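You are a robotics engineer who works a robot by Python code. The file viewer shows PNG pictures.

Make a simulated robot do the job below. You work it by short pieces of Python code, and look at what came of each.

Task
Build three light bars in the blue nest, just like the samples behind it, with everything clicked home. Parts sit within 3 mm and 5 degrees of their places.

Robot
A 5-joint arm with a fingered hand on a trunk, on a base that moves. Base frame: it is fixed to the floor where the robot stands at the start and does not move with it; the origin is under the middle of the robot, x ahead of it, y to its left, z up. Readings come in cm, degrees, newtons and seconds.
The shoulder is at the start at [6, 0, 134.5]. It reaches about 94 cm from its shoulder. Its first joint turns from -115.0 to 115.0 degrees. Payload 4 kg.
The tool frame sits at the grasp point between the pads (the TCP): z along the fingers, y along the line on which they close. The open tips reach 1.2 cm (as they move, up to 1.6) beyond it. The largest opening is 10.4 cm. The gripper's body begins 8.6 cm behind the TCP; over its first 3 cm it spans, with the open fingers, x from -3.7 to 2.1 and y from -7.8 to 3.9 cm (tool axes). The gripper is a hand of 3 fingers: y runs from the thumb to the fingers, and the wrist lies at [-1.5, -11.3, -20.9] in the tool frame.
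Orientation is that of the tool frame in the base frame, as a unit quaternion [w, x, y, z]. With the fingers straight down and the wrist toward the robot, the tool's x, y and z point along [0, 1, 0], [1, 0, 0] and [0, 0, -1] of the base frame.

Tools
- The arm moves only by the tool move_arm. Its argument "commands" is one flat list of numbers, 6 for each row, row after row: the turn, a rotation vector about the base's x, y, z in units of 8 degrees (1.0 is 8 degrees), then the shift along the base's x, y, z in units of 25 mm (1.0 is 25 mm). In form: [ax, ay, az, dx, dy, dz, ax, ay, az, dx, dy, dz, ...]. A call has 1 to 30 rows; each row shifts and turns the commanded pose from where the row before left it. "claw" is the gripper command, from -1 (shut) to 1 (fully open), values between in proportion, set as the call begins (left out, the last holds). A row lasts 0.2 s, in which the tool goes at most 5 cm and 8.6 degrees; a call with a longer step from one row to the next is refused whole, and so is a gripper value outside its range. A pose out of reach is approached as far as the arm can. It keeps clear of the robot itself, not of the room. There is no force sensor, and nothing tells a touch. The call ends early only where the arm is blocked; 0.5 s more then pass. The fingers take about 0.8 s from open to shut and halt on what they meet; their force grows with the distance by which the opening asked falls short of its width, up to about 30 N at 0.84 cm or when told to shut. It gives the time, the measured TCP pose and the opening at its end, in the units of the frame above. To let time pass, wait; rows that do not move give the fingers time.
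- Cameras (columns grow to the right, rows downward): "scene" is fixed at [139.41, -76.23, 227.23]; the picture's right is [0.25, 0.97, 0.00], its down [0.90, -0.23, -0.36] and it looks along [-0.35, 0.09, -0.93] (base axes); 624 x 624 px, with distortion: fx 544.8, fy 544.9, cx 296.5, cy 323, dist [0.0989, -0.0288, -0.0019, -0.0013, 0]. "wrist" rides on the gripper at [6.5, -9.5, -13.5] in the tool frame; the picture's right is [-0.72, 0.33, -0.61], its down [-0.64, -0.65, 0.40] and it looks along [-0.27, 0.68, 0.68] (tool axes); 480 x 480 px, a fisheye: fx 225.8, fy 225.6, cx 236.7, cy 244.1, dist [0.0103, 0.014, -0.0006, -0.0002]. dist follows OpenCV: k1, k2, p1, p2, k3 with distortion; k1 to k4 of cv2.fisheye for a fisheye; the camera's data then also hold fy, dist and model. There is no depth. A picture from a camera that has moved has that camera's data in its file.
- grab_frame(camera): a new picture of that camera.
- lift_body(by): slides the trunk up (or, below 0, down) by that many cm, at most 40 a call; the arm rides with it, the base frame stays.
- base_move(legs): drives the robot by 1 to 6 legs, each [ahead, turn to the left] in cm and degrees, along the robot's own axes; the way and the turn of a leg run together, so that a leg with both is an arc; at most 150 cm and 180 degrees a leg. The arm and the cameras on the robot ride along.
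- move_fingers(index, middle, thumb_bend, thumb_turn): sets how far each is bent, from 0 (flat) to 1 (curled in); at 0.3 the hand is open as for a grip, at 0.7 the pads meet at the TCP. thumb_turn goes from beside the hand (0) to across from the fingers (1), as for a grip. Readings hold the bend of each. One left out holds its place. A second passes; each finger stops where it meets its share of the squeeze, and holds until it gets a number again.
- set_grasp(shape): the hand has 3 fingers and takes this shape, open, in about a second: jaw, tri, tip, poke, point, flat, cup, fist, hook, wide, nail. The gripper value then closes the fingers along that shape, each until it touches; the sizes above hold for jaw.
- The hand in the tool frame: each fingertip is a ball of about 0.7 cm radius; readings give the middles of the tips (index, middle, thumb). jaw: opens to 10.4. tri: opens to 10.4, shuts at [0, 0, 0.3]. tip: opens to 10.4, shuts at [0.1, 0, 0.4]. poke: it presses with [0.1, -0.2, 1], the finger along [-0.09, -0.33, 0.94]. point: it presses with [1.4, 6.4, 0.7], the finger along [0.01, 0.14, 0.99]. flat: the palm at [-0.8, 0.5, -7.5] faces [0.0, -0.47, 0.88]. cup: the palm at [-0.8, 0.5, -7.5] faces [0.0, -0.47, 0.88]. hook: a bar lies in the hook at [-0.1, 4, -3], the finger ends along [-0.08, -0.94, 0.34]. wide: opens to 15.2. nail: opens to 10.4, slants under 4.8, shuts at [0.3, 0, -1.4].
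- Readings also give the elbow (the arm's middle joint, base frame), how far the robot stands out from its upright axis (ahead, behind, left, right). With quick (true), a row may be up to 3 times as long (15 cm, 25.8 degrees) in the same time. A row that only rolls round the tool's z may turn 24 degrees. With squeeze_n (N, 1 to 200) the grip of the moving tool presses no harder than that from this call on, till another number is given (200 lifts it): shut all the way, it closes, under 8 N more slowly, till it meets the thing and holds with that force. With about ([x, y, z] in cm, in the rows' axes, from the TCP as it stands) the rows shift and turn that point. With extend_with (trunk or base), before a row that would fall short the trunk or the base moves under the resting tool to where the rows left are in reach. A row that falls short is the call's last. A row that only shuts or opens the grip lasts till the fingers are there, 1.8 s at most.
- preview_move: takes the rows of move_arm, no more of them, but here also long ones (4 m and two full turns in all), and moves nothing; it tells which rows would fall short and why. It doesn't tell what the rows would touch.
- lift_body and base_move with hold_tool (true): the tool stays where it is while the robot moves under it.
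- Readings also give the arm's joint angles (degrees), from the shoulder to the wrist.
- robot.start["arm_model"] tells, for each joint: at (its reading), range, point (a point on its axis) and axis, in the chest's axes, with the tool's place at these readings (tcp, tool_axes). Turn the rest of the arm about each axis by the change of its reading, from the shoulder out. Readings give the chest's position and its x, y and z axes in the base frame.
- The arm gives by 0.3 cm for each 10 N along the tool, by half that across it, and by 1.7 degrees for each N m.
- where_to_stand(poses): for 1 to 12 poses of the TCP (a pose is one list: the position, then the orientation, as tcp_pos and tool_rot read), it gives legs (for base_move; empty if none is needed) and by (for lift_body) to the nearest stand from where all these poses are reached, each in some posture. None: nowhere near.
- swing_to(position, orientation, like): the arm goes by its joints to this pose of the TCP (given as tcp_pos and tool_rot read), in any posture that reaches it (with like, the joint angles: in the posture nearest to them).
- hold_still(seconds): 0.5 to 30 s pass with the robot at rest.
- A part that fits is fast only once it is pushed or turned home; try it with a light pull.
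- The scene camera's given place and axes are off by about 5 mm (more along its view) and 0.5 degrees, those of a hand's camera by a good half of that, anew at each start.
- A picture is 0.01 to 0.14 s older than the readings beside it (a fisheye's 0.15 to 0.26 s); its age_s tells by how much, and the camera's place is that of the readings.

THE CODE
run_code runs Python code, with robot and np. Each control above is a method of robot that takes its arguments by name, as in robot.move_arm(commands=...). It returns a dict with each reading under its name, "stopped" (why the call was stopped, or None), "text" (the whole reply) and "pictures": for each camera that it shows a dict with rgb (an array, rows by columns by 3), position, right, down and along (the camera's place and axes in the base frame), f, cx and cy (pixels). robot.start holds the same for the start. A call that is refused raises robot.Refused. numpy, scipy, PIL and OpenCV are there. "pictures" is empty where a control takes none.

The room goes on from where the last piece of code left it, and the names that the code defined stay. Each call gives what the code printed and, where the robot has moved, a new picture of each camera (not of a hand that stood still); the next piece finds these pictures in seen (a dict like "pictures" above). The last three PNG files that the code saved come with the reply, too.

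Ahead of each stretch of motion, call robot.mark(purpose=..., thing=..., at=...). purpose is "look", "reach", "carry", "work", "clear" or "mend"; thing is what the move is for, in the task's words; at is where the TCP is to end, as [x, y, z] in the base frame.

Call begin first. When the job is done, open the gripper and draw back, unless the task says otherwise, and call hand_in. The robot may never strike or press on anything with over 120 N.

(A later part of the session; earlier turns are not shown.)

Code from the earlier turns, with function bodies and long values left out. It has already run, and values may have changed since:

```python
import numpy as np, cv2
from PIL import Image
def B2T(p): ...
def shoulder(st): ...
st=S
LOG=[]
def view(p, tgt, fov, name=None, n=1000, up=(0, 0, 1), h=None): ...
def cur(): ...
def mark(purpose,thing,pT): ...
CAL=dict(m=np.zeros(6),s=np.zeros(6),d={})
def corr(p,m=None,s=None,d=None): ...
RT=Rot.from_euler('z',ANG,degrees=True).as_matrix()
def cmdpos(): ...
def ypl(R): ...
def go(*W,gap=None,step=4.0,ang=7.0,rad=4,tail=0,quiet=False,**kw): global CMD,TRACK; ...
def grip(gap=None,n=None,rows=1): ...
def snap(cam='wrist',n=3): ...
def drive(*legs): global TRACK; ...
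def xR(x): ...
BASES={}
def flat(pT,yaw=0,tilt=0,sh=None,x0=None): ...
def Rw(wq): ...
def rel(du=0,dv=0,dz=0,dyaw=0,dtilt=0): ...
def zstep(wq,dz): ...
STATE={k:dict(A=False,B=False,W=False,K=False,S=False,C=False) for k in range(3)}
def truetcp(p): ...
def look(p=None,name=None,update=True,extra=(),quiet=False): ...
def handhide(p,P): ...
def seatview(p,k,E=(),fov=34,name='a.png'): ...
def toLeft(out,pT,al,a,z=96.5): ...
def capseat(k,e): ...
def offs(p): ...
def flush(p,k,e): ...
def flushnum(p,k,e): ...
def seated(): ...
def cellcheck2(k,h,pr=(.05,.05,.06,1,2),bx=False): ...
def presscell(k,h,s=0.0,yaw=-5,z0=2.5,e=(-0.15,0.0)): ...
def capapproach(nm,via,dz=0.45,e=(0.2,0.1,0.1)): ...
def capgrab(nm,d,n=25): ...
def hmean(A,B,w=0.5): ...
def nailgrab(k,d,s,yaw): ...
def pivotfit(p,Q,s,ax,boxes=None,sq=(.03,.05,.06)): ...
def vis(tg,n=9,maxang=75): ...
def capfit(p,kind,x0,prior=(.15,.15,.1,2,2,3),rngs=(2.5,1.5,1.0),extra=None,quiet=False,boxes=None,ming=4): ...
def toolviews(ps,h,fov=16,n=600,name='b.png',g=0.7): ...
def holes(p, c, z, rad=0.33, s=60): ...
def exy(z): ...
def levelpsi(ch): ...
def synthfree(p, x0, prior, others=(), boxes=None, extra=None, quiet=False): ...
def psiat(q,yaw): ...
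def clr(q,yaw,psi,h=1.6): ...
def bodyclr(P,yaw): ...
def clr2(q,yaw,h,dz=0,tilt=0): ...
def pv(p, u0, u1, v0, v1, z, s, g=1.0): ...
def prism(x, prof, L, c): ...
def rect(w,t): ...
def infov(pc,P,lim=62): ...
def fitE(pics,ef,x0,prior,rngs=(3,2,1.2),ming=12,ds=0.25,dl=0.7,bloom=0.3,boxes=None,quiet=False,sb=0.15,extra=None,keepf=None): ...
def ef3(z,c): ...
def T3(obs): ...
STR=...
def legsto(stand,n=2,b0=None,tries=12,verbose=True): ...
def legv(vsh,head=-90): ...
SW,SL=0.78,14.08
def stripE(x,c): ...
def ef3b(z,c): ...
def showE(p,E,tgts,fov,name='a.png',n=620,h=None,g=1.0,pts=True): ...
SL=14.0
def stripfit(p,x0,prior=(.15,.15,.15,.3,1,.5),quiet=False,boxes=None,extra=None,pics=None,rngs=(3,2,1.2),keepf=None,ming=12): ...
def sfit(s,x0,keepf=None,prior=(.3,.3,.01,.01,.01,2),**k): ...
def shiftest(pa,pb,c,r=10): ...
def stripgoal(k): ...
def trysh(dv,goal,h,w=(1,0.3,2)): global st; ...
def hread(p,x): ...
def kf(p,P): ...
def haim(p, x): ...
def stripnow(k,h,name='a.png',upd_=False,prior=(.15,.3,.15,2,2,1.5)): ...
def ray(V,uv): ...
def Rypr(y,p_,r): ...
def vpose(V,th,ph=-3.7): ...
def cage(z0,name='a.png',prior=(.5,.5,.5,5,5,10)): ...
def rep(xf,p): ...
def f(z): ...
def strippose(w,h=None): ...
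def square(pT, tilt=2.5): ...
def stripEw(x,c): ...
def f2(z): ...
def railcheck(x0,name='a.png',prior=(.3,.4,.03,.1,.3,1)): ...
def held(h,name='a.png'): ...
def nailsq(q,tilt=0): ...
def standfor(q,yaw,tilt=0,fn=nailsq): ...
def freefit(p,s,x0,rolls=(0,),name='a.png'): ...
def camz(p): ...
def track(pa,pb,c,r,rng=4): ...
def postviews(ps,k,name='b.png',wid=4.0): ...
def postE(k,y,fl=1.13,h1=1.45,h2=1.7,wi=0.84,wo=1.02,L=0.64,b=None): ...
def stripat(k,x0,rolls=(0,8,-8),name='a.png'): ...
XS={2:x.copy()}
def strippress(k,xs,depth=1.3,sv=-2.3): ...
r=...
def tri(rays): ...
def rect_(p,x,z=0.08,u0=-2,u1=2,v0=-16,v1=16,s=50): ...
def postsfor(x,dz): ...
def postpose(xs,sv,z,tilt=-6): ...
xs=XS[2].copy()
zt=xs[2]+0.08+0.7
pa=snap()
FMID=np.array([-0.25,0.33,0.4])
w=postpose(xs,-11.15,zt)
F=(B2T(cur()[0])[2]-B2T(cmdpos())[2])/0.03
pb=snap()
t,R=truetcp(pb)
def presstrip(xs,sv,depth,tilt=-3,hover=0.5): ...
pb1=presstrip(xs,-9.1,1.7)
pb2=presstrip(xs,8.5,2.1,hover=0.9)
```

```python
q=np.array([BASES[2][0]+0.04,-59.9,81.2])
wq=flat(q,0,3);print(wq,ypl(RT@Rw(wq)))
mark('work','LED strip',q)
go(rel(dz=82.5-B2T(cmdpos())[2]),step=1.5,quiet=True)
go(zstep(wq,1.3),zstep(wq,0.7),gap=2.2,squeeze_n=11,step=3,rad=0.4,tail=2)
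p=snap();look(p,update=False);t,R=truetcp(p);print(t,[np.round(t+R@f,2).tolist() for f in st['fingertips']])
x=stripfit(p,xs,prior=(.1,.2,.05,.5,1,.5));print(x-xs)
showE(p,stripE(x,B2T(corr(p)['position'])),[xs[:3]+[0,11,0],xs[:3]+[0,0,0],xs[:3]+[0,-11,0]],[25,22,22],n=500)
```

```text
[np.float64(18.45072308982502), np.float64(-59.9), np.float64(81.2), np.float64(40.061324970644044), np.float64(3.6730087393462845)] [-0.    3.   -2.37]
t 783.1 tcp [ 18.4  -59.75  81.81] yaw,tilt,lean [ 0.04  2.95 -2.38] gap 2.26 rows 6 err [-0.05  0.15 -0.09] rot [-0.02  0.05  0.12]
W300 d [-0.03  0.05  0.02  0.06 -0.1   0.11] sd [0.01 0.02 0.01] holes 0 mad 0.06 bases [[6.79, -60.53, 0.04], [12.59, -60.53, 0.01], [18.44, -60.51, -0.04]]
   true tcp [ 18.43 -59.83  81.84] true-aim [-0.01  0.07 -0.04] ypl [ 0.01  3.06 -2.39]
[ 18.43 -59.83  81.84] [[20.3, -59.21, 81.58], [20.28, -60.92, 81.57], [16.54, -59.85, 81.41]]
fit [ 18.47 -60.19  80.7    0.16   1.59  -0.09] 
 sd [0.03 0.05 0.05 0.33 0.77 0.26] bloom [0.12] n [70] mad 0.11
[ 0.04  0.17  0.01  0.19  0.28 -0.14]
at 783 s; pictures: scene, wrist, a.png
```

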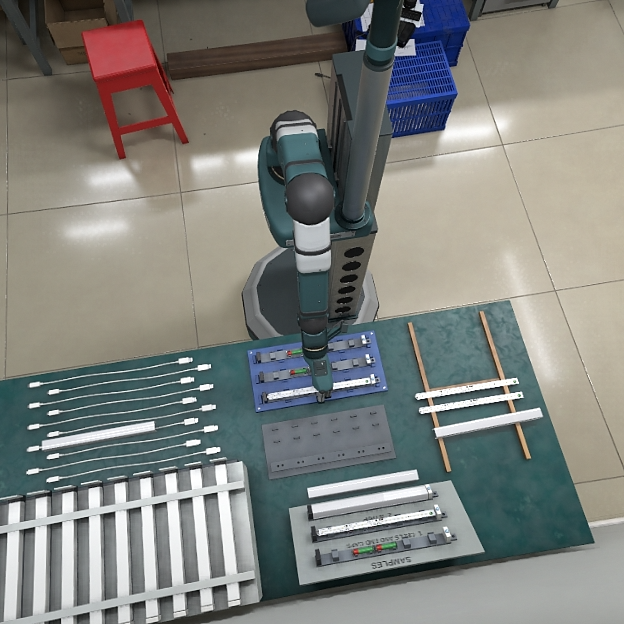

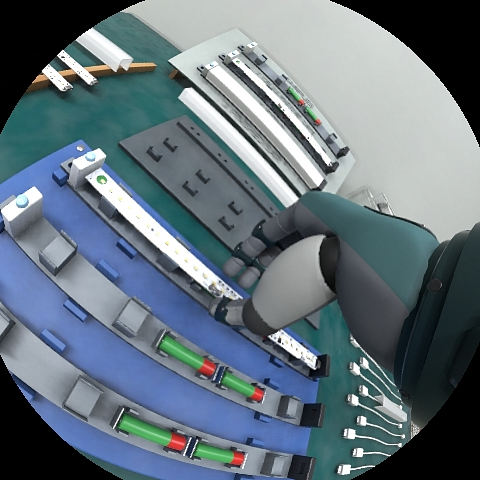

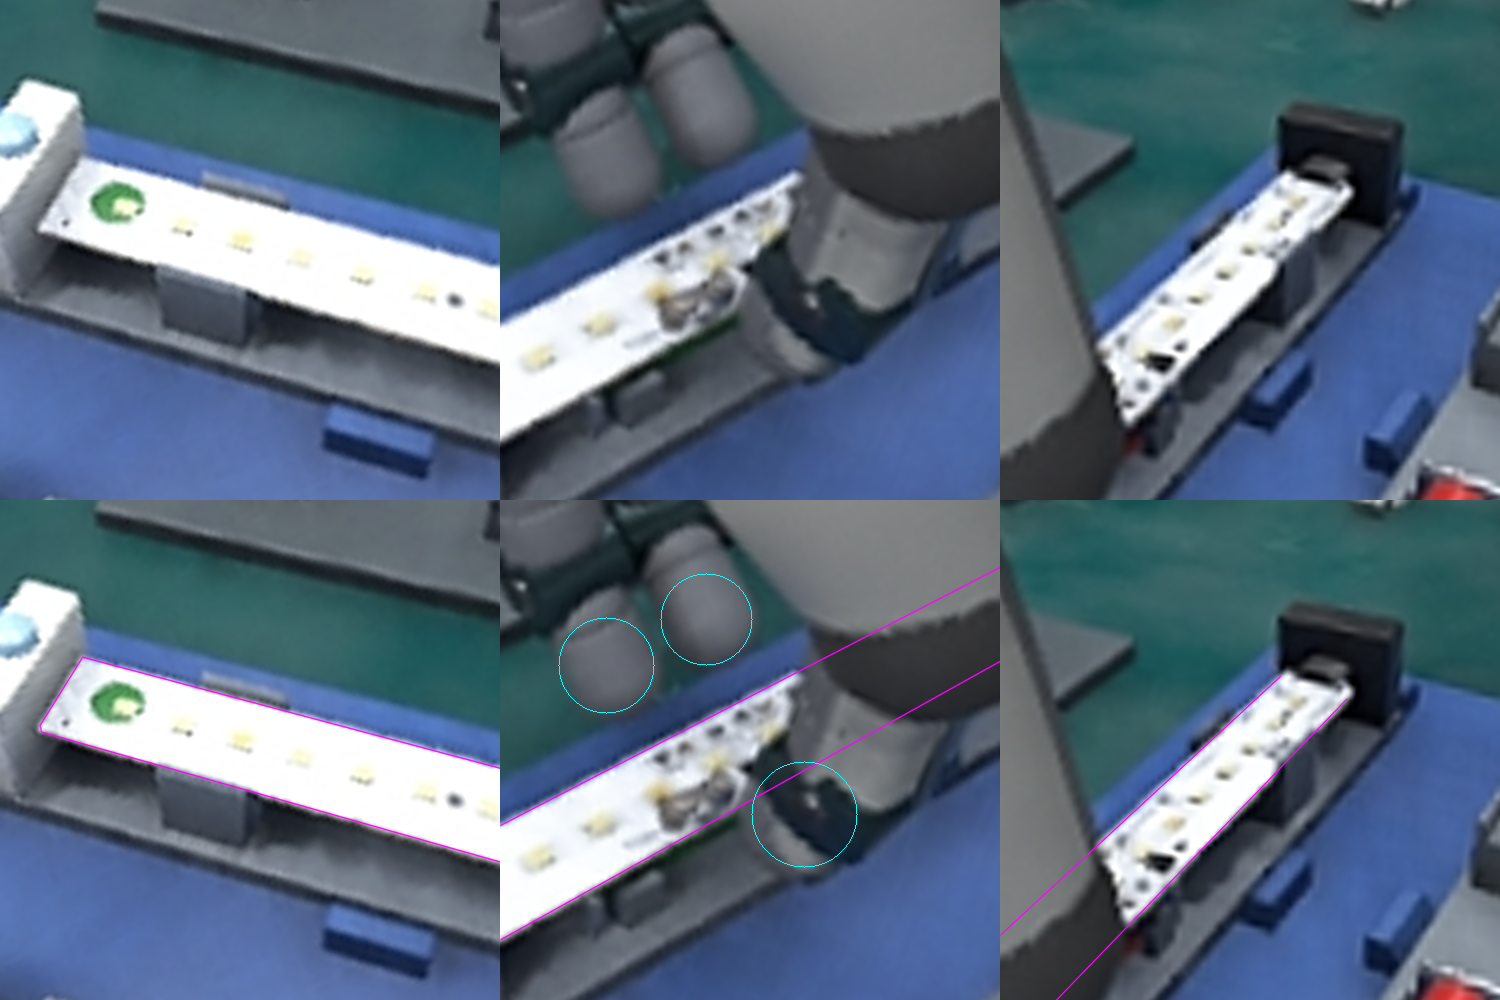

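```python
xs=x.copy()
wq[0]+=0.03
go(zstep(wq,0.02),step=0.5,tail=1)
grip(0.95,n=11,rows=5);grip(n=14,rows=2)
pa=snap();look(pa,update=False,quiet=True);xa=stripfit(pa,xs,prior=(.03,.2,.2,.5,2,.3),quiet=True);print(truetcp(pa)[0],xa-xs)
go(zstep(wq,0.42),step=0.25,tail=3)
pb=snap();look(pb,update=False,quiet=True);xb=stripfit(pb,xs+[0,0,0.15,0,0,0],prior=(.03,.2,.3,1,2,.3),quiet=True);print(truetcp(pb)[0],xb-xs,pb['bases'][2])
postviews([pa,pb],2)
```

```text
t 784.0 tcp [ 18.4  -59.78  81.09] yaw,tilt,lean [ 0.04  2.95 -2.38] gap 2.26 rows 4 err [-0.08  0.12 -0.13] rot [-0.02  0.05  0.11]
t 785.8 tcp [ 18.41 -59.78  81.11] [ 0.04  2.95 -2.38] gap 1.39 bend [0.66, 0.66, 0.64, 1.0] tips [[0.62, 1.2, 0.44], [-1.13, 1.27, 0.39], [0.13, -1.37, 0.15]]
t 786.4 tcp [ 18.42 -59.77  81.11] [ 0.04  2.95 -2.38] gap 1.39 bend [0.67, 0.67, 0.64, 1.0] tips [[0.61, 1.15, 0.35], [-0.99, 1.18, 0.25], [0.13, -1.37, 0.15]]
[ 18.46 -59.81  81.2 ] [ 0.    0.04 -0.02 -0.02  0.95  0.04]
t 787.7 tcp [ 18.4  -59.9   81.65] yaw,tilt,lean [-0.12  3.11 -2.37] gap 1.11 rows 6 err [-0.08  0.    0.03] rot [-0.01 -0.11 -0.04]
[ 18.51 -59.81  81.75] [ 0.    0.08  0.25 -0.27  2.25 -0.05] [ 18.41 -60.63  79.43   0.     0.     0.04]
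at 788 s; pictures: scene, wrist, b.png
```

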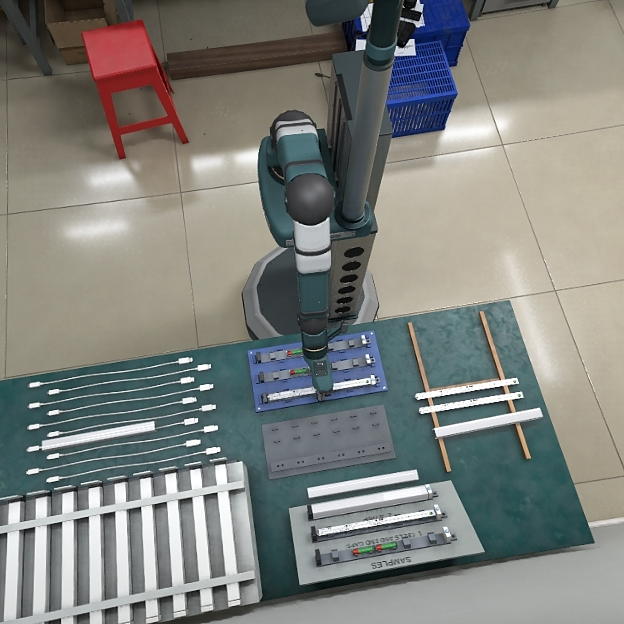

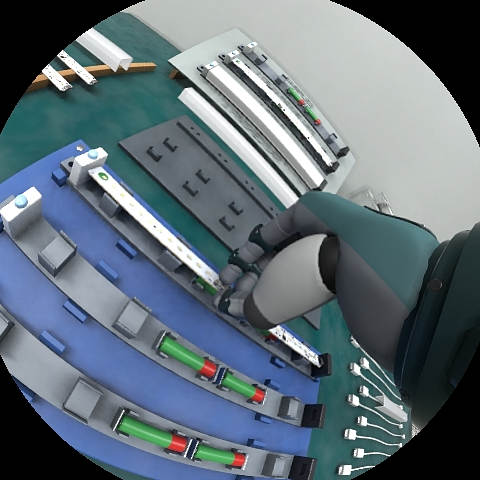

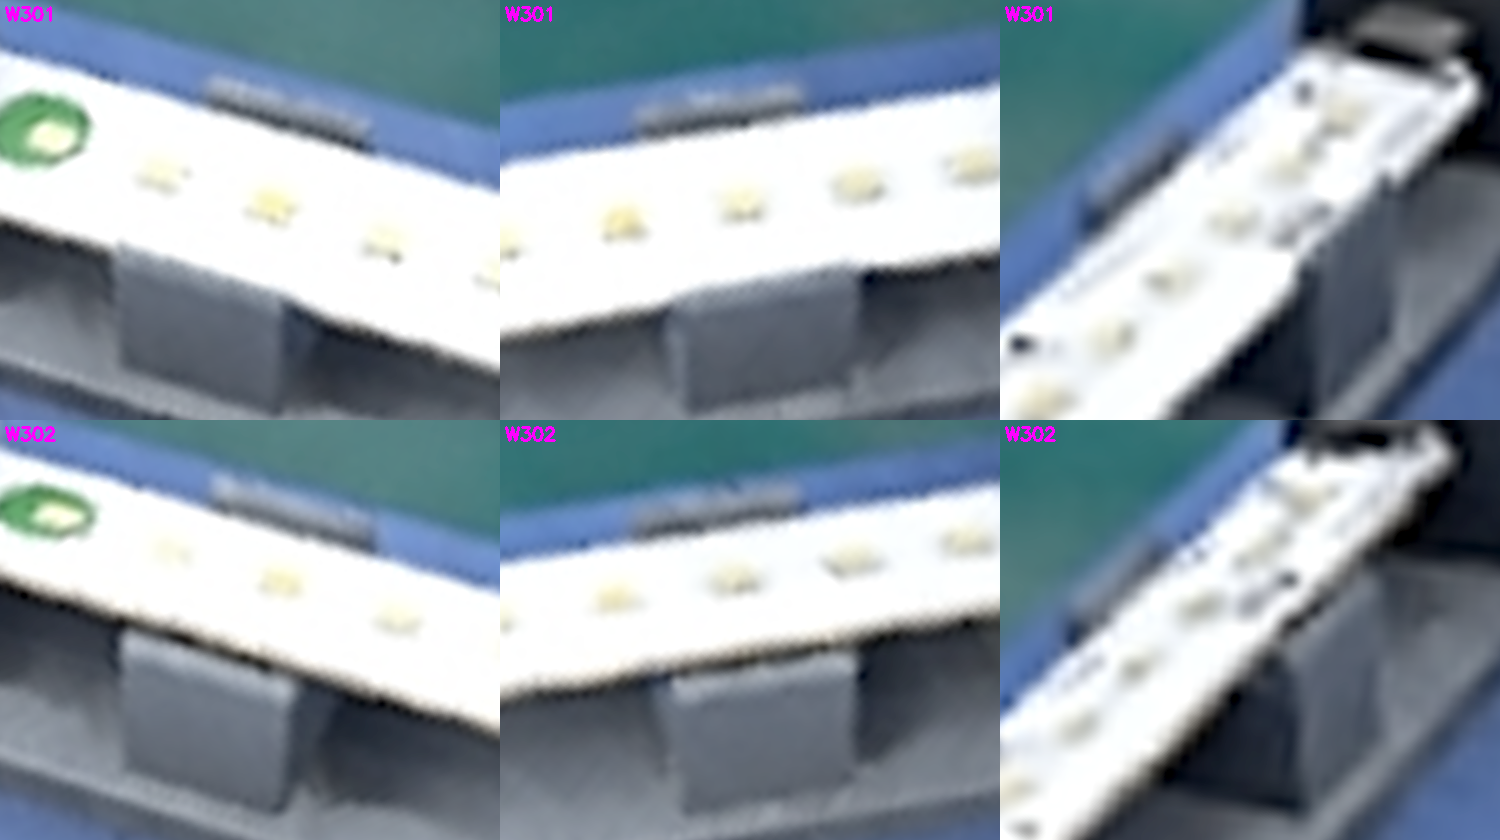

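```python
s=snap('scene',n=6)
x,h=freefit(pb,s,xs+[0,0,0.3,0,0,0],rolls=(15,25,35))
g=stripgoal(2);R_=xR(x)
for y in(-11.25,5.35,11.35): print(y,[np.round(x[:3]+R_@[a,y,-0.08]-[g[0],0,80.62],2).tolist() for a in(-SW,SW)])
print(SW,SL)
```

```text
n 127 bloom [0.15 0.16] centre [ 18.69 -60.13  80.95] yaw,pitch,roll [-0.03 -0.05 19.51] 
 in hand [-0.28  0.13  0.82] edges [[-0.3, -0.59, 0.52], [-0.27, 0.85, 1.12]] tips [[0.61, 0.8, 0.32], [-1.09, 1.05, 0.3], [0.12, -1.1, 0.18]] gap 1.11 hand [ 0.01  3.11 -2.3 ]
-11.25 [[-0.49, -71.38, 0.52], [0.98, -71.38, 0.0]]
5.35 [[-0.48, -54.78, 0.51], [0.99, -54.78, -0.01]]
11.35 [[-0.48, -48.78, 0.5], [0.99, -48.78, -0.02]]
0.78 14.0
at 788 s; pictures: a.png
```

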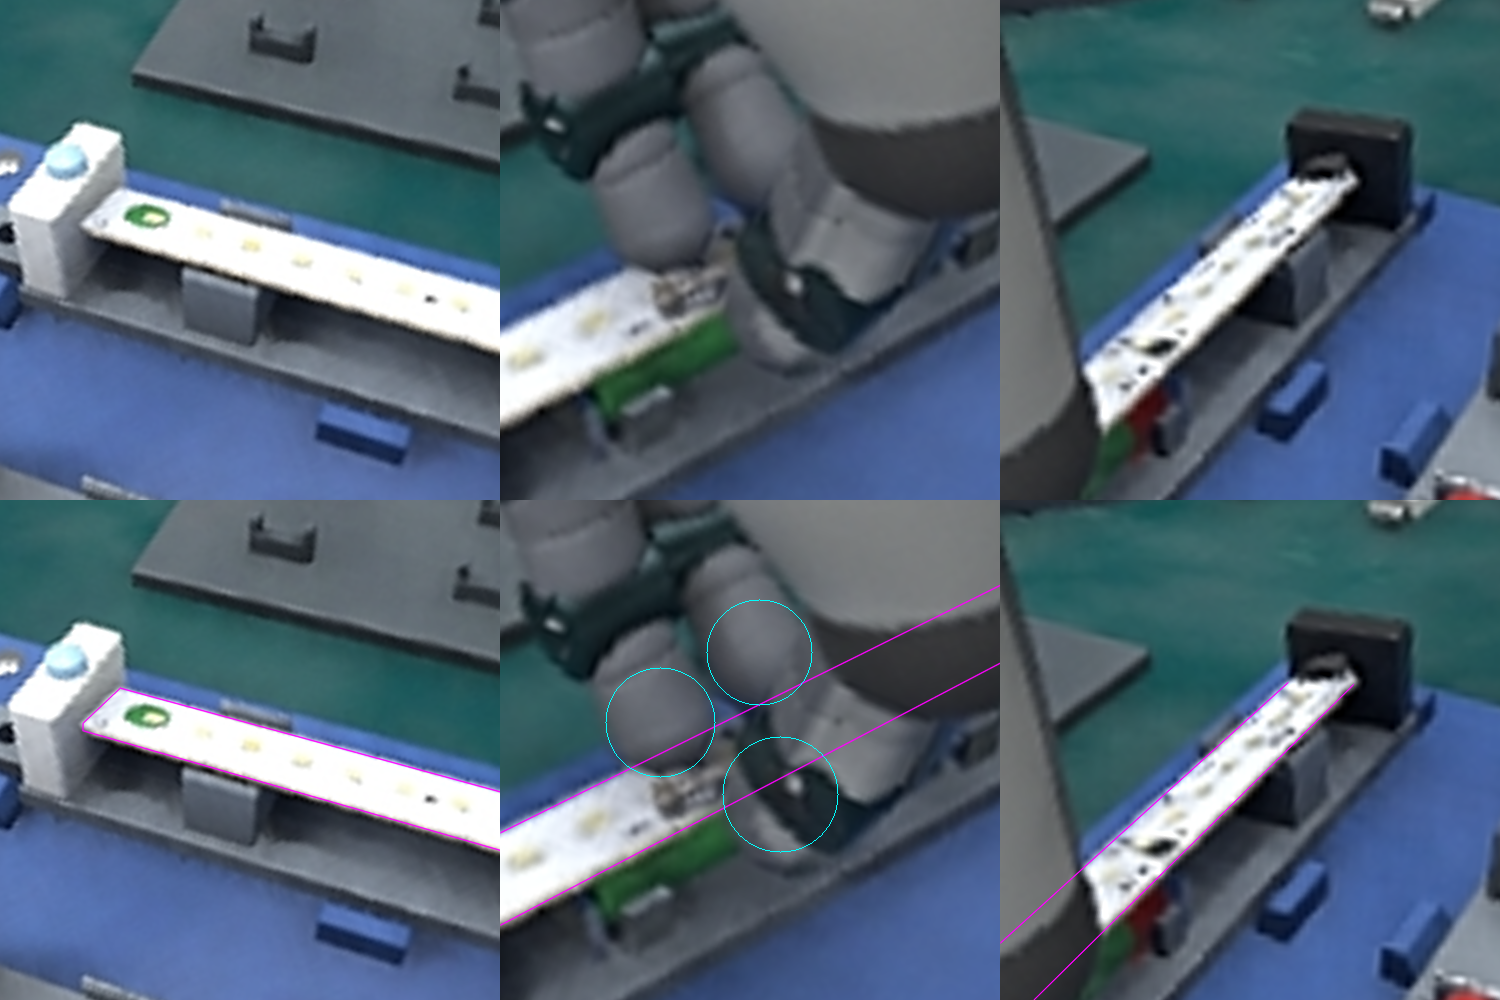

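```python
mark('clear','LED strip',B2T(cur()[0]))
grip(2.2,rows=4)
p,x,g,h=stripat(2,[xs],rolls=(0,10))
postviews([pa,p],2)
```

```text
t 789.3 tcp [ 18.55 -59.89  81.49] [-0.04  3.03 -2.46] gap 2.19 bend [0.62, 0.61, 0.61, 1.0] tips [[0.65, 1.76, 0.4], [-1.01, 1.79, 0.35], [-0.01, -1.79, 0.29]]
n 130 bloom [0.15 0.14] centre [ 18.53 -60.15  80.7 ] yaw,pitch,roll [-0.05 -0.09  2.18] 
 in hand [-0.27 -0.07  0.86] edges [[-0.28, -0.85, 0.79], [-0.27, 0.7, 0.94]] tips [[0.65, 1.76, 0.4], [-1.01, 1.79, 0.35], [-0.01, -1.79, 0.29]] gap 2.19 hand [ 0.02  3.03 -2.38]
base [ 18.48 -60.49  79.43   0.     0.    -0.01] err [ 0.06  0.17  0.06 -0.09  2.18 -0.05]
  at post -11.05 [0.05 0.17 0.08]
  at post 5.57 [0.06 0.17 0.06]
  at post 11.58 [0.07 0.17 0.05]
at 789 s; pictures: scene, wrist, a.png, b.png
```

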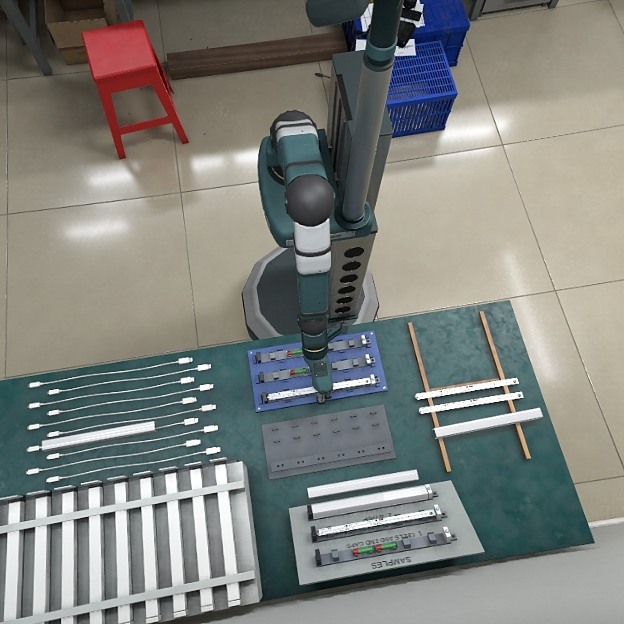

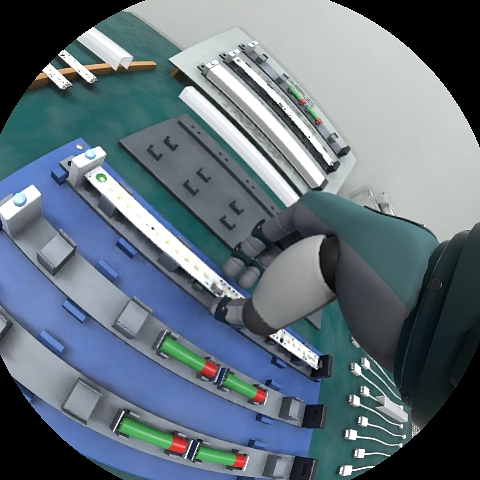

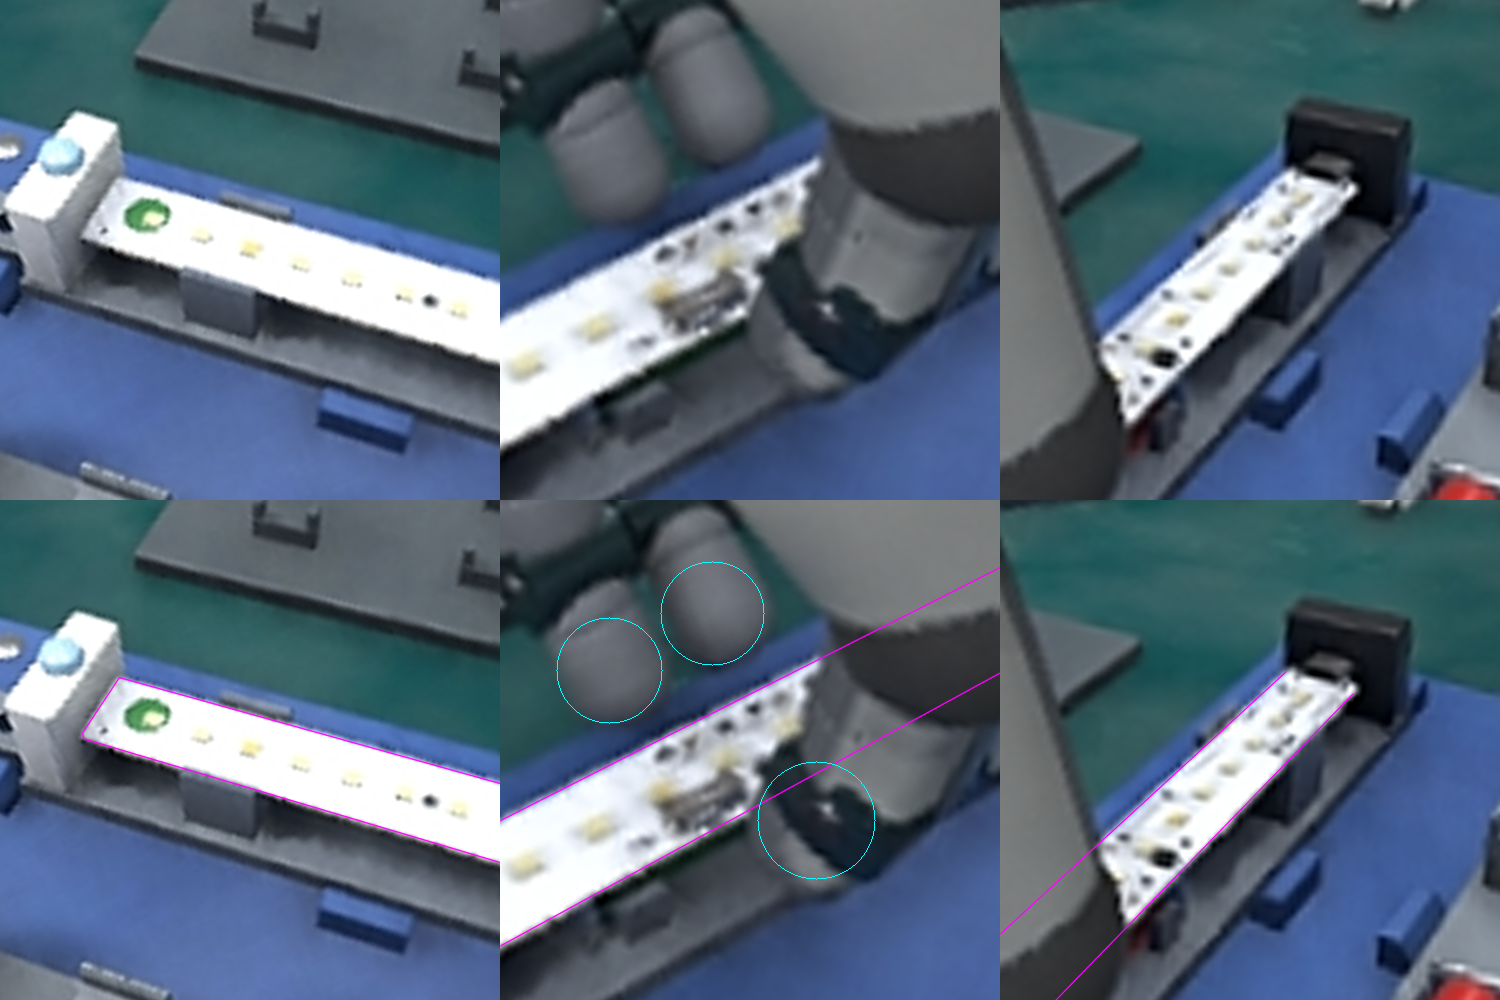

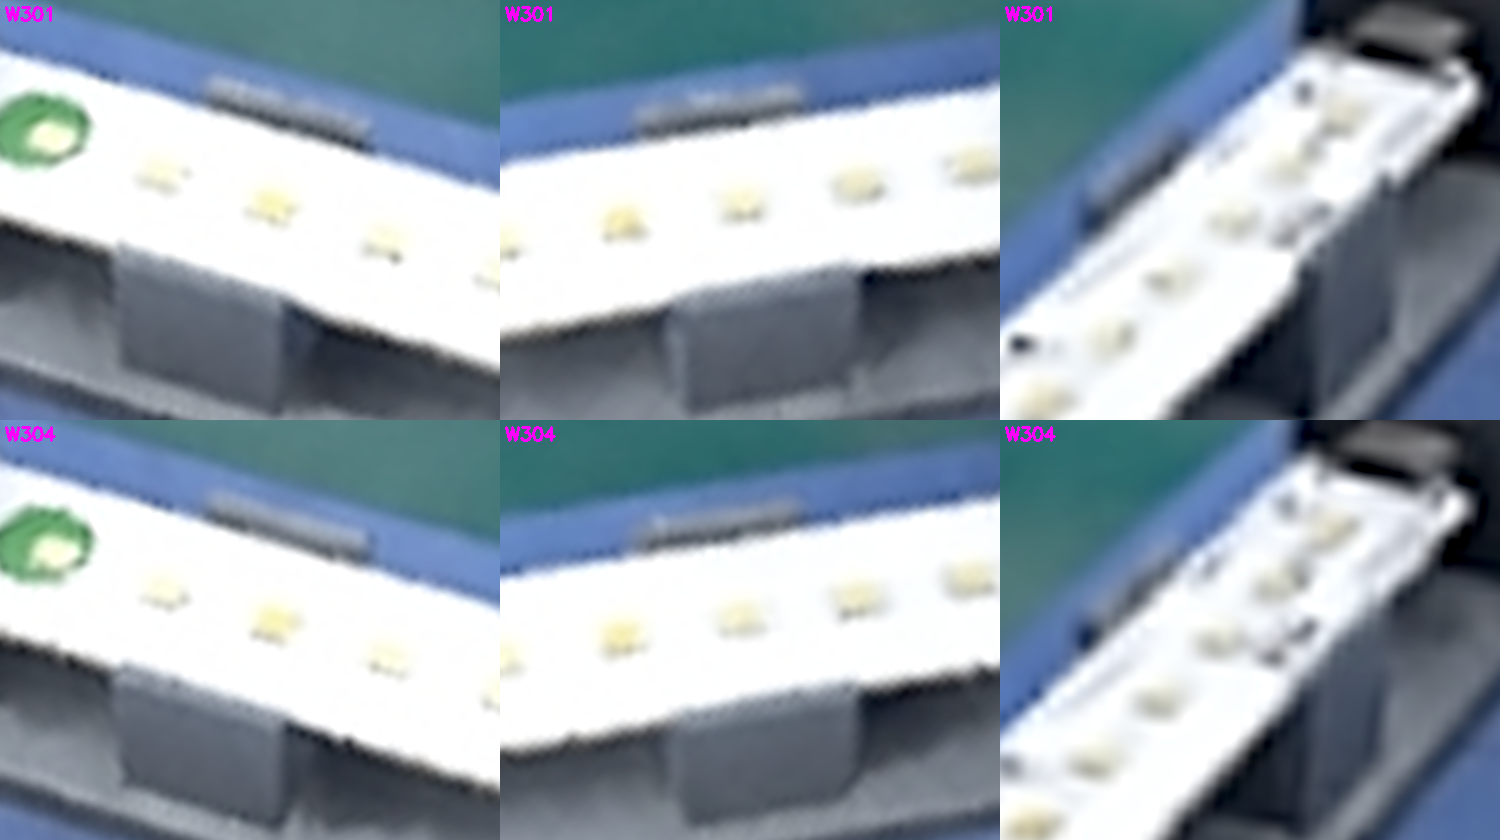

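```python
XS[2]=x.copy()
S2=np.array([54.24,-53.16,87.42])
cand=[]
for q_ in LOG:
    if q_['model']!='fisheye': continue
    c=B2T(q_['position'])
    for e,nm in((13,'w'),(-13,'k')):
        tg=S2+[0,e,0];pc=corr(q_)
        if infov(pc,tg[None])[0] and not handhide(q_,tg[None])[0]: cand.append((np.linalg.norm(c-tg),nm,q_['id'],np.round(c,1)))
for nm in 'wk':
    print(nm,[(round(a[0],1),a[2],a[3].tolist()) for a in sorted([c_ for c_ in cand if c_[1]==nm],key=lambda a:a[0])[:10]])
```

```text
w [(np.float64(27.9), 'W153', [26.4, -40.5, 89.4]), (np.float64(28.1), 'W152', [26.3, -40.9, 90.3]), (np.float64(28.4), 'W178', [26.5, -35.4, 90.9]), (np.float64(28.4), 'W179', [26.3, -35.4, 89.5]), (np.float64(28.5), 'W121', [26.5, -46.1, 90.4]), (np.float64(28.6), 'W122', [26.4, -46.3, 89.4]), (np.float64(29.7), 'W49', [26.8, -51.3, 90.3]), (np.float64(29.8), 'W51', [26.6, -51.3, 88.9]), (np.float64(30.0), 'W50', [26.4, -51.2, 89.1]), (np.float64(30.9), 'W52', [26.3, -51.4, 94.6])]
k [(np.float64(28.1), 'W101', [26.5, -62.5, 89.6]), (np.float64(28.3), 'W100', [26.4, -62.4, 90.7]), (np.float64(29.4), 'W79', [26.5, -56.5, 89.3]), (np.float64(29.4), 'W80', [26.5, -56.5, 89.3]), (np.float64(29.5), 'W82', [26.4, -56.5, 89.1]), (np.float64(29.5), 'W81', [26.4, -56.5, 89.1]), (np.float64(29.7), 'W78', [26.4, -56.3, 90.4]), (np.float64(31.3), 'W49', [26.8, -51.3, 90.3]), (np.float64(31.4), 'W51', [26.6, -51.3, 88.9]), (np.float64(31.6), 'W50', [26.4, -51.2, 89.1])]
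at 789 s; pictures: none, as the robot has not moved
```

```python
GP={q_['id']:q_ for q_ in LOG}
def zoom(q_,tg,wid,n=500,h=400,gam=1.0):
    pc=corr(q_);d=np.linalg.norm(B2T(pc['position'])-tg);V=view(pc,np.array(tg,float),np.degrees(2*np.arctan(wid/2/d)),n=n,h=h);o=((V['rgb']/255.)**gam*255).astype(np.uint8);cv2.putText(o,q_['id'],(5,20),0,0.6,(255,0,255),2);return o
r1=[zoom(GP[i],S2+[0,12.5,0],9) for i in('W153','W152','W178')]
r2=[zoom(GP[i],S2+[0,-12.5,0],9,gam=0.7) for i in('W101','W100','W79')]
r3=[zoom(p,XS[2][:3]+[0,12.5,0],9),zoom(p,XS[2][:3]+[0,-12.5,0],9,gam=0.7),zoom(GP['W296'],XS[2][:3]+[0,-12.5,0],9,gam=0.7)]
Image.fromarray(np.vstack([np.hstack(r) for r in(r1,r2,r3)])).save('a.png')
```

```text
at 789 s; pictures: a.png
```

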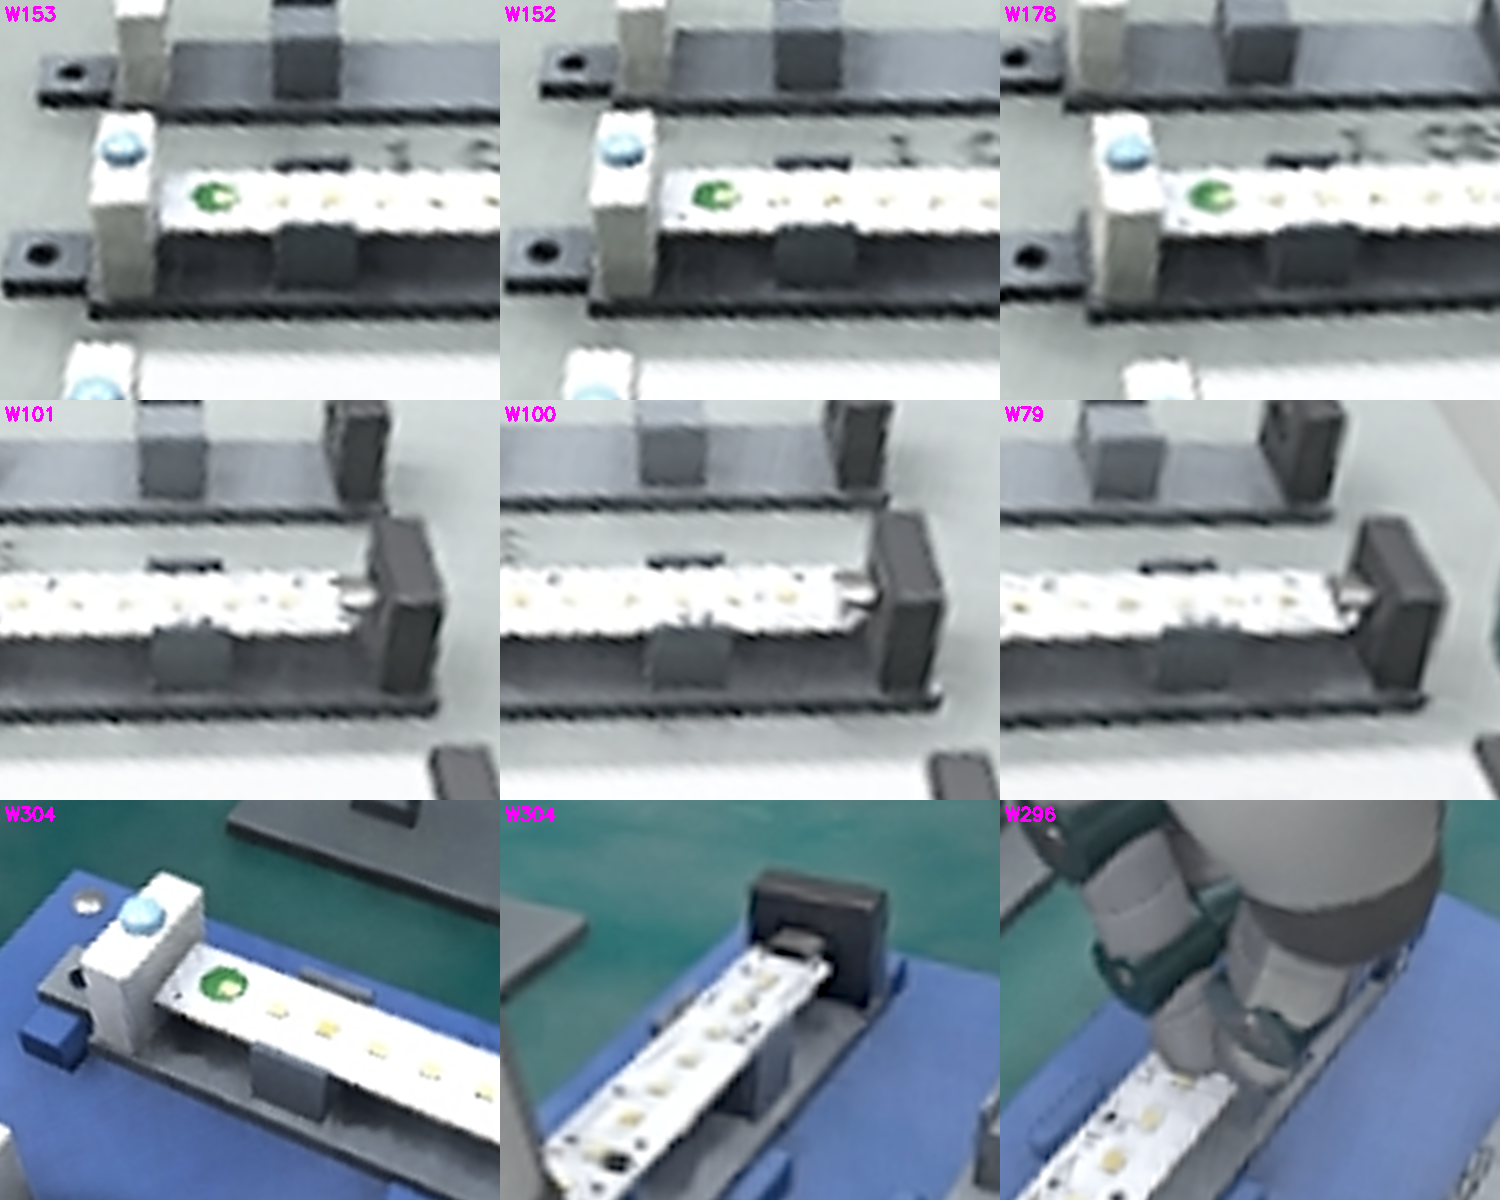

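```python
def blobray(q_,tg,kind,wid=3.0):
    pc=corr(q_);c=B2T(pc['position']);d=np.linalg.norm(c-tg);V=view(pc,np.array(tg,float),np.degrees(2*np.arctan(wid/2/d)),n=200);I=V['rgb'].astype(float)
    if kind=='g': W=np.clip(I[...,1]-(I[...,0]+I[...,2])/2-18,0,None)*(I[...,1]-I[...,2]>15)*(I[...,1]>80)
    else: W=np.clip(I[...,2]-I[...,0]-20,0,None)*(I[...,1]>150)*(I[...,1]-I[...,0]>12)
    Y,X=np.mgrid[:200,:200];W=W*(np.hypot(X-100,Y-100)<65);cx,cy=(W*X).sum()/W.sum(),(W*Y).sum()/W.sum()
    r=V['along']+(cx-V['cx'])/V['f']*V['right']+(cy-V['cy'])/V['f']*V['down'];return c,RT.T@r/np.linalg.norm(r)
def onu(c,r,u): return c+r*(u-c[0])/r[0]
def onz(c,r,z): return c+r*(z-c[2])/r[2]
nrm=np.array([-np.sin(np.radians(31)),0,np.cos(np.radians(31))])
for i in('W153','W152','W178','W179','W121','W122'):
    g_=onu(*blobray(GP[i],S2+[0,13.3,0]+0.08*nrm,'g'),54.2);d_=onu(*blobray(GP[i],S2+[0,14.9,0]+1.15*nrm,'b'),54.24-1.15*0.515);print(i,g_,d_,'dome-green',round(d_[1]-g_[1],2))
for i in('W304','W301','W300','W299',LOG[-1]['id'],'W292','W293'):
    if i not in GP or GP[i]['model']!='fisheye': continue
    g_=onz(*blobray(GP[i],XS[2][:3]+[0,13.25,0.08],'g'),80.78);d_=onu(*blobray(GP[i],BASES[2][:3]+[0,15.05,2.4],'b'),g_[0]);print(i,g_,d_,'dome-green',round(d_[1]-g_[1],2))
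```

```text
W153 [ 54.2  -39.96  87.48] [ 53.65 -38.45  88.4 ] dome-green 1.51
W152 [ 54.2  -39.97  87.52] [ 53.65 -38.39  88.37] dome-green 1.58
W178 [ 54.2  -39.9   87.53] [ 53.65 -38.41  88.4 ] dome-green 1.5
W179 [ 54.2  -39.92  87.5 ] [ 53.65 -38.4   88.39] dome-green 1.53
W121 [ 54.2  -40.05  87.55] [ 53.65 -38.49  88.45] dome-green 1.55
W122 [ 54.2  -40.02  87.53] [ 53.65 -38.46  88.43] dome-green 1.57
W304 [ 18.61 -47.03  80.78] [ 18.61 -45.35  81.73] dome-green 1.68
W301 [ 18.56 -47.03  80.78] [ 18.56 -45.39  81.74] dome-green 1.64
W300 [ 18.6  -47.05  80.78] [ 18.6  -45.35  81.69] dome-green 1.7
W299 [ 18.53 -46.95  80.78] [ 18.53 -45.46  81.81] dome-green 1.49
W292 [ 18.49 -47.25  80.78] [ 18.49 -45.52  81.76] dome-green 1.72
at 789 s; pictures: none, as the robot has not moved
```

```python
STATE[2]['S']=True
q=np.array([24.72,-20.06,79.65]);mark('reach','LED strip',q)
pc=B2T(cmdpos());sv=B2T(shoulder(st))[1]
w1=square([24.6,sv-1.4,83.6],3);print(ypl(RT@Rw(w1)))
vs=standfor(q,0,3,fn=square);print(vs,legv(vs))
w1=square([24.6,sv+(q[1]-vs),83.6],3)
go(rel(dz=2.2),w1,gap=2.5,step=2.5,rad=1)
drive(legv(vs))
print(B2T(shoulder(st)),B2T(cur()[0]))
```

```text
[-2.79  3.   -0.  ]
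-21.561471488863745 [-36.66439622727627, 0.3299999999999983]
t 790.7 tcp [ 24.73 -56.66  83.45] yaw,tilt,lean [-0.02  3.01 -0.11] gap 2.38 rows 5 err [ 0.13  0.06 -0.15] rot [-0.11 -0.01 -0.02]
t 793.3 tcpT [ 24.67 -19.36  83.49] al,th,ph,off [ 0.85 40.16 -0.    0.04] gap 2.38 shT [-34.85 -21.76 118.45] head -89.53 q [-90.4, 54.9, 0.0, 102.1, 0.0, -17.1, 0.0]
[-34.85 -21.76 118.45] [ 24.67 -19.36  83.49]
at 793 s; pictures: scene, wrist
```

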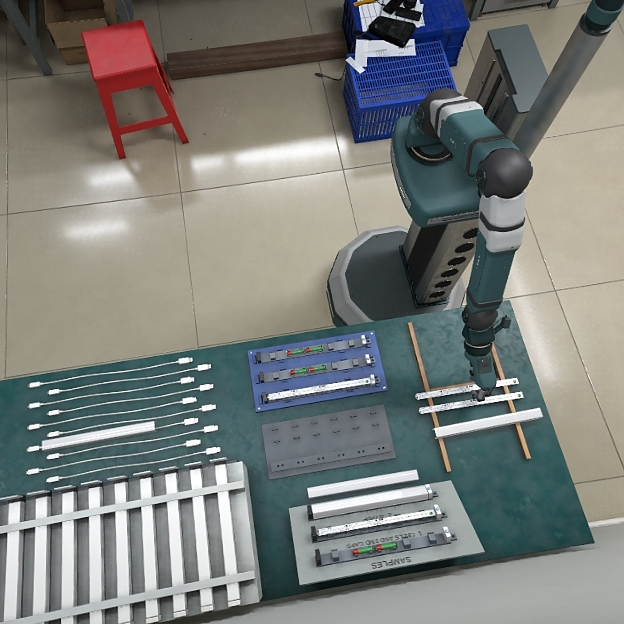

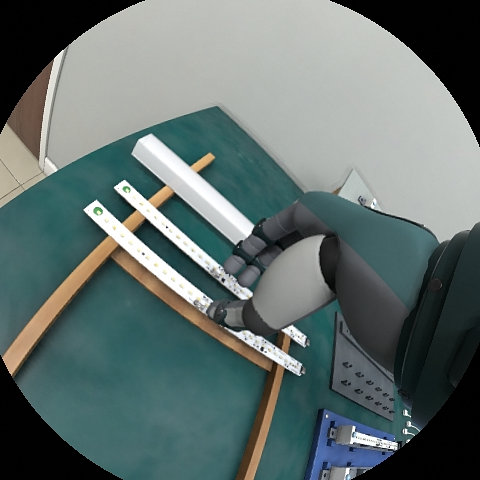

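```python
wq=flat(q,0.04,3)
go(zstep(wq,2.2),zstep(wq,0.9),step=1.5,rad=0.6,tail=2)
p,s,xw=railcheck(np.r_[STR[1][:2],79.18,0,0,0.04]);print(camz(p))
```

```text
t 794.4 tcp [ 24.59 -20.11  80.54] yaw,tilt,lean [0.06 3.   0.05] gap 2.38 rows 5 err [-0.13 -0.05 -0.01] rot [-0.06  0.    0.02]
fit [ 24.79 -20.28  79.18  -0.    -0.    -0.03] 
 sd [0.01 0.05 0.01 0.01 0.01 0.07] bloom [0.16] n [99] mad 0.10
fit [ 24.67 -20.23  79.17   0.     0.07   0.06] 
 sd [0.02 0.02 0.03 0.1  0.29 0.08] bloom [0.05] n [70] mad 0.08
tcp [ 24.79 -19.98  80.41] tips [[26.75, -19.35, 80.12], [26.73, -21.1, 80.14], [22.71, -19.99, 80.02]] hand [0.09 2.97 0.04]
(array([ 24.79, -19.98,  80.41]), array([24.65, 28.6 ]))
at 794 s; pictures: scene, wrist, a.png
```

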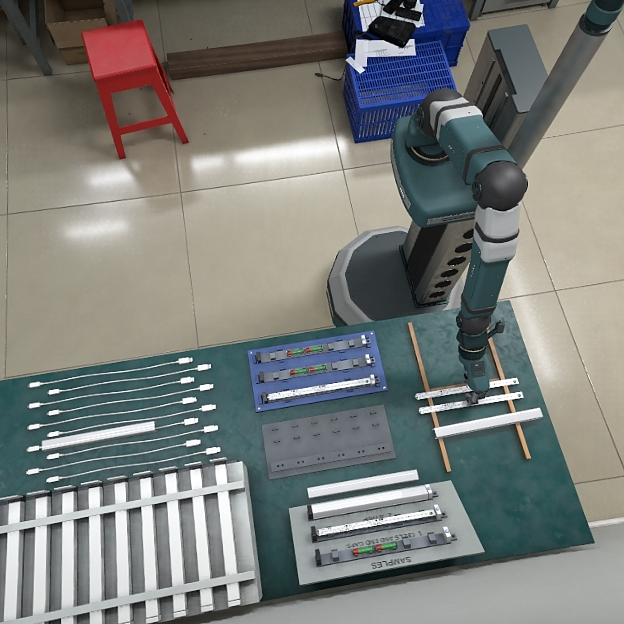

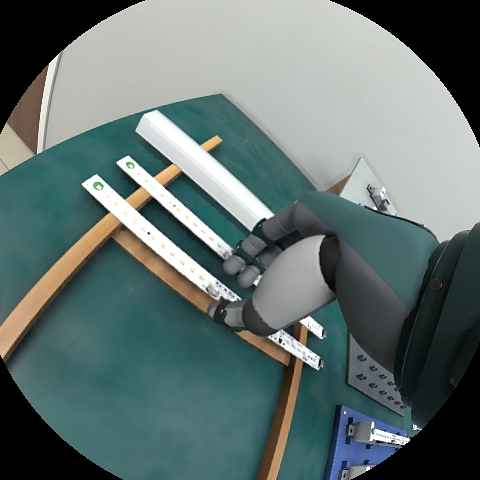

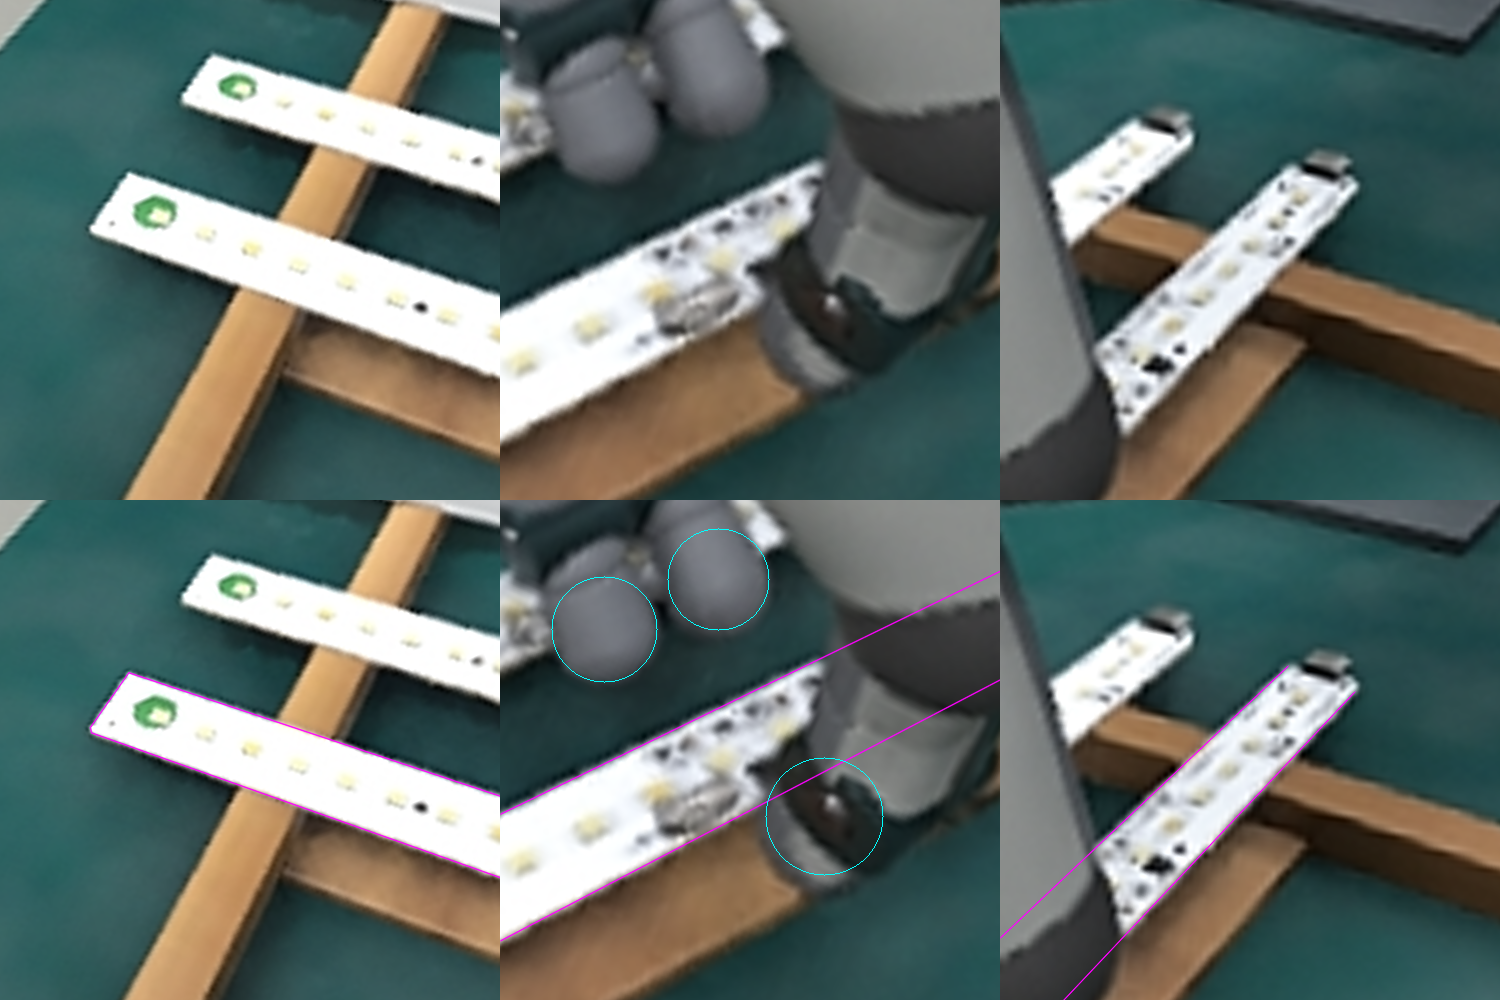

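```python
r=robot.grab_frame(camera='wrist');print(B2T(np.array(r['tcp_pos'])),B2T(cmdpos()),B2T(cur()[0]))
for q_ in LOG:
    if q_['model']!='fisheye' or int(q_['id'][1:])<200: continue
    t=B2T(np.array(q_['st']['tcp_pos']))
    if t[1]>-25 and t[2]<81:
        try: cz=camz(q_)
        except Exception as e: cz=None
        print(q_['id'],q_['st']['clock'],'read',t,'gap',q_['st']['finger_gap'],'tilt',round(ypl(RT@truetcp(q_)[1])[1],1),cz, q_['id'] in CAL['d'])
```

```text
Traceback (most recent call last):
  File "code365", line 1, in <module>
    r=robot.grab_frame(camera='wrist');print(B2T(np.array(r['tcp_pos'])),B2T(cmdpos()),B2T(cur()[0]))
                                                          ~^^^^^^^^^^^
KeyError: 'tcp_pos'
at 794 s; pictures: none, as the robot has not moved
```

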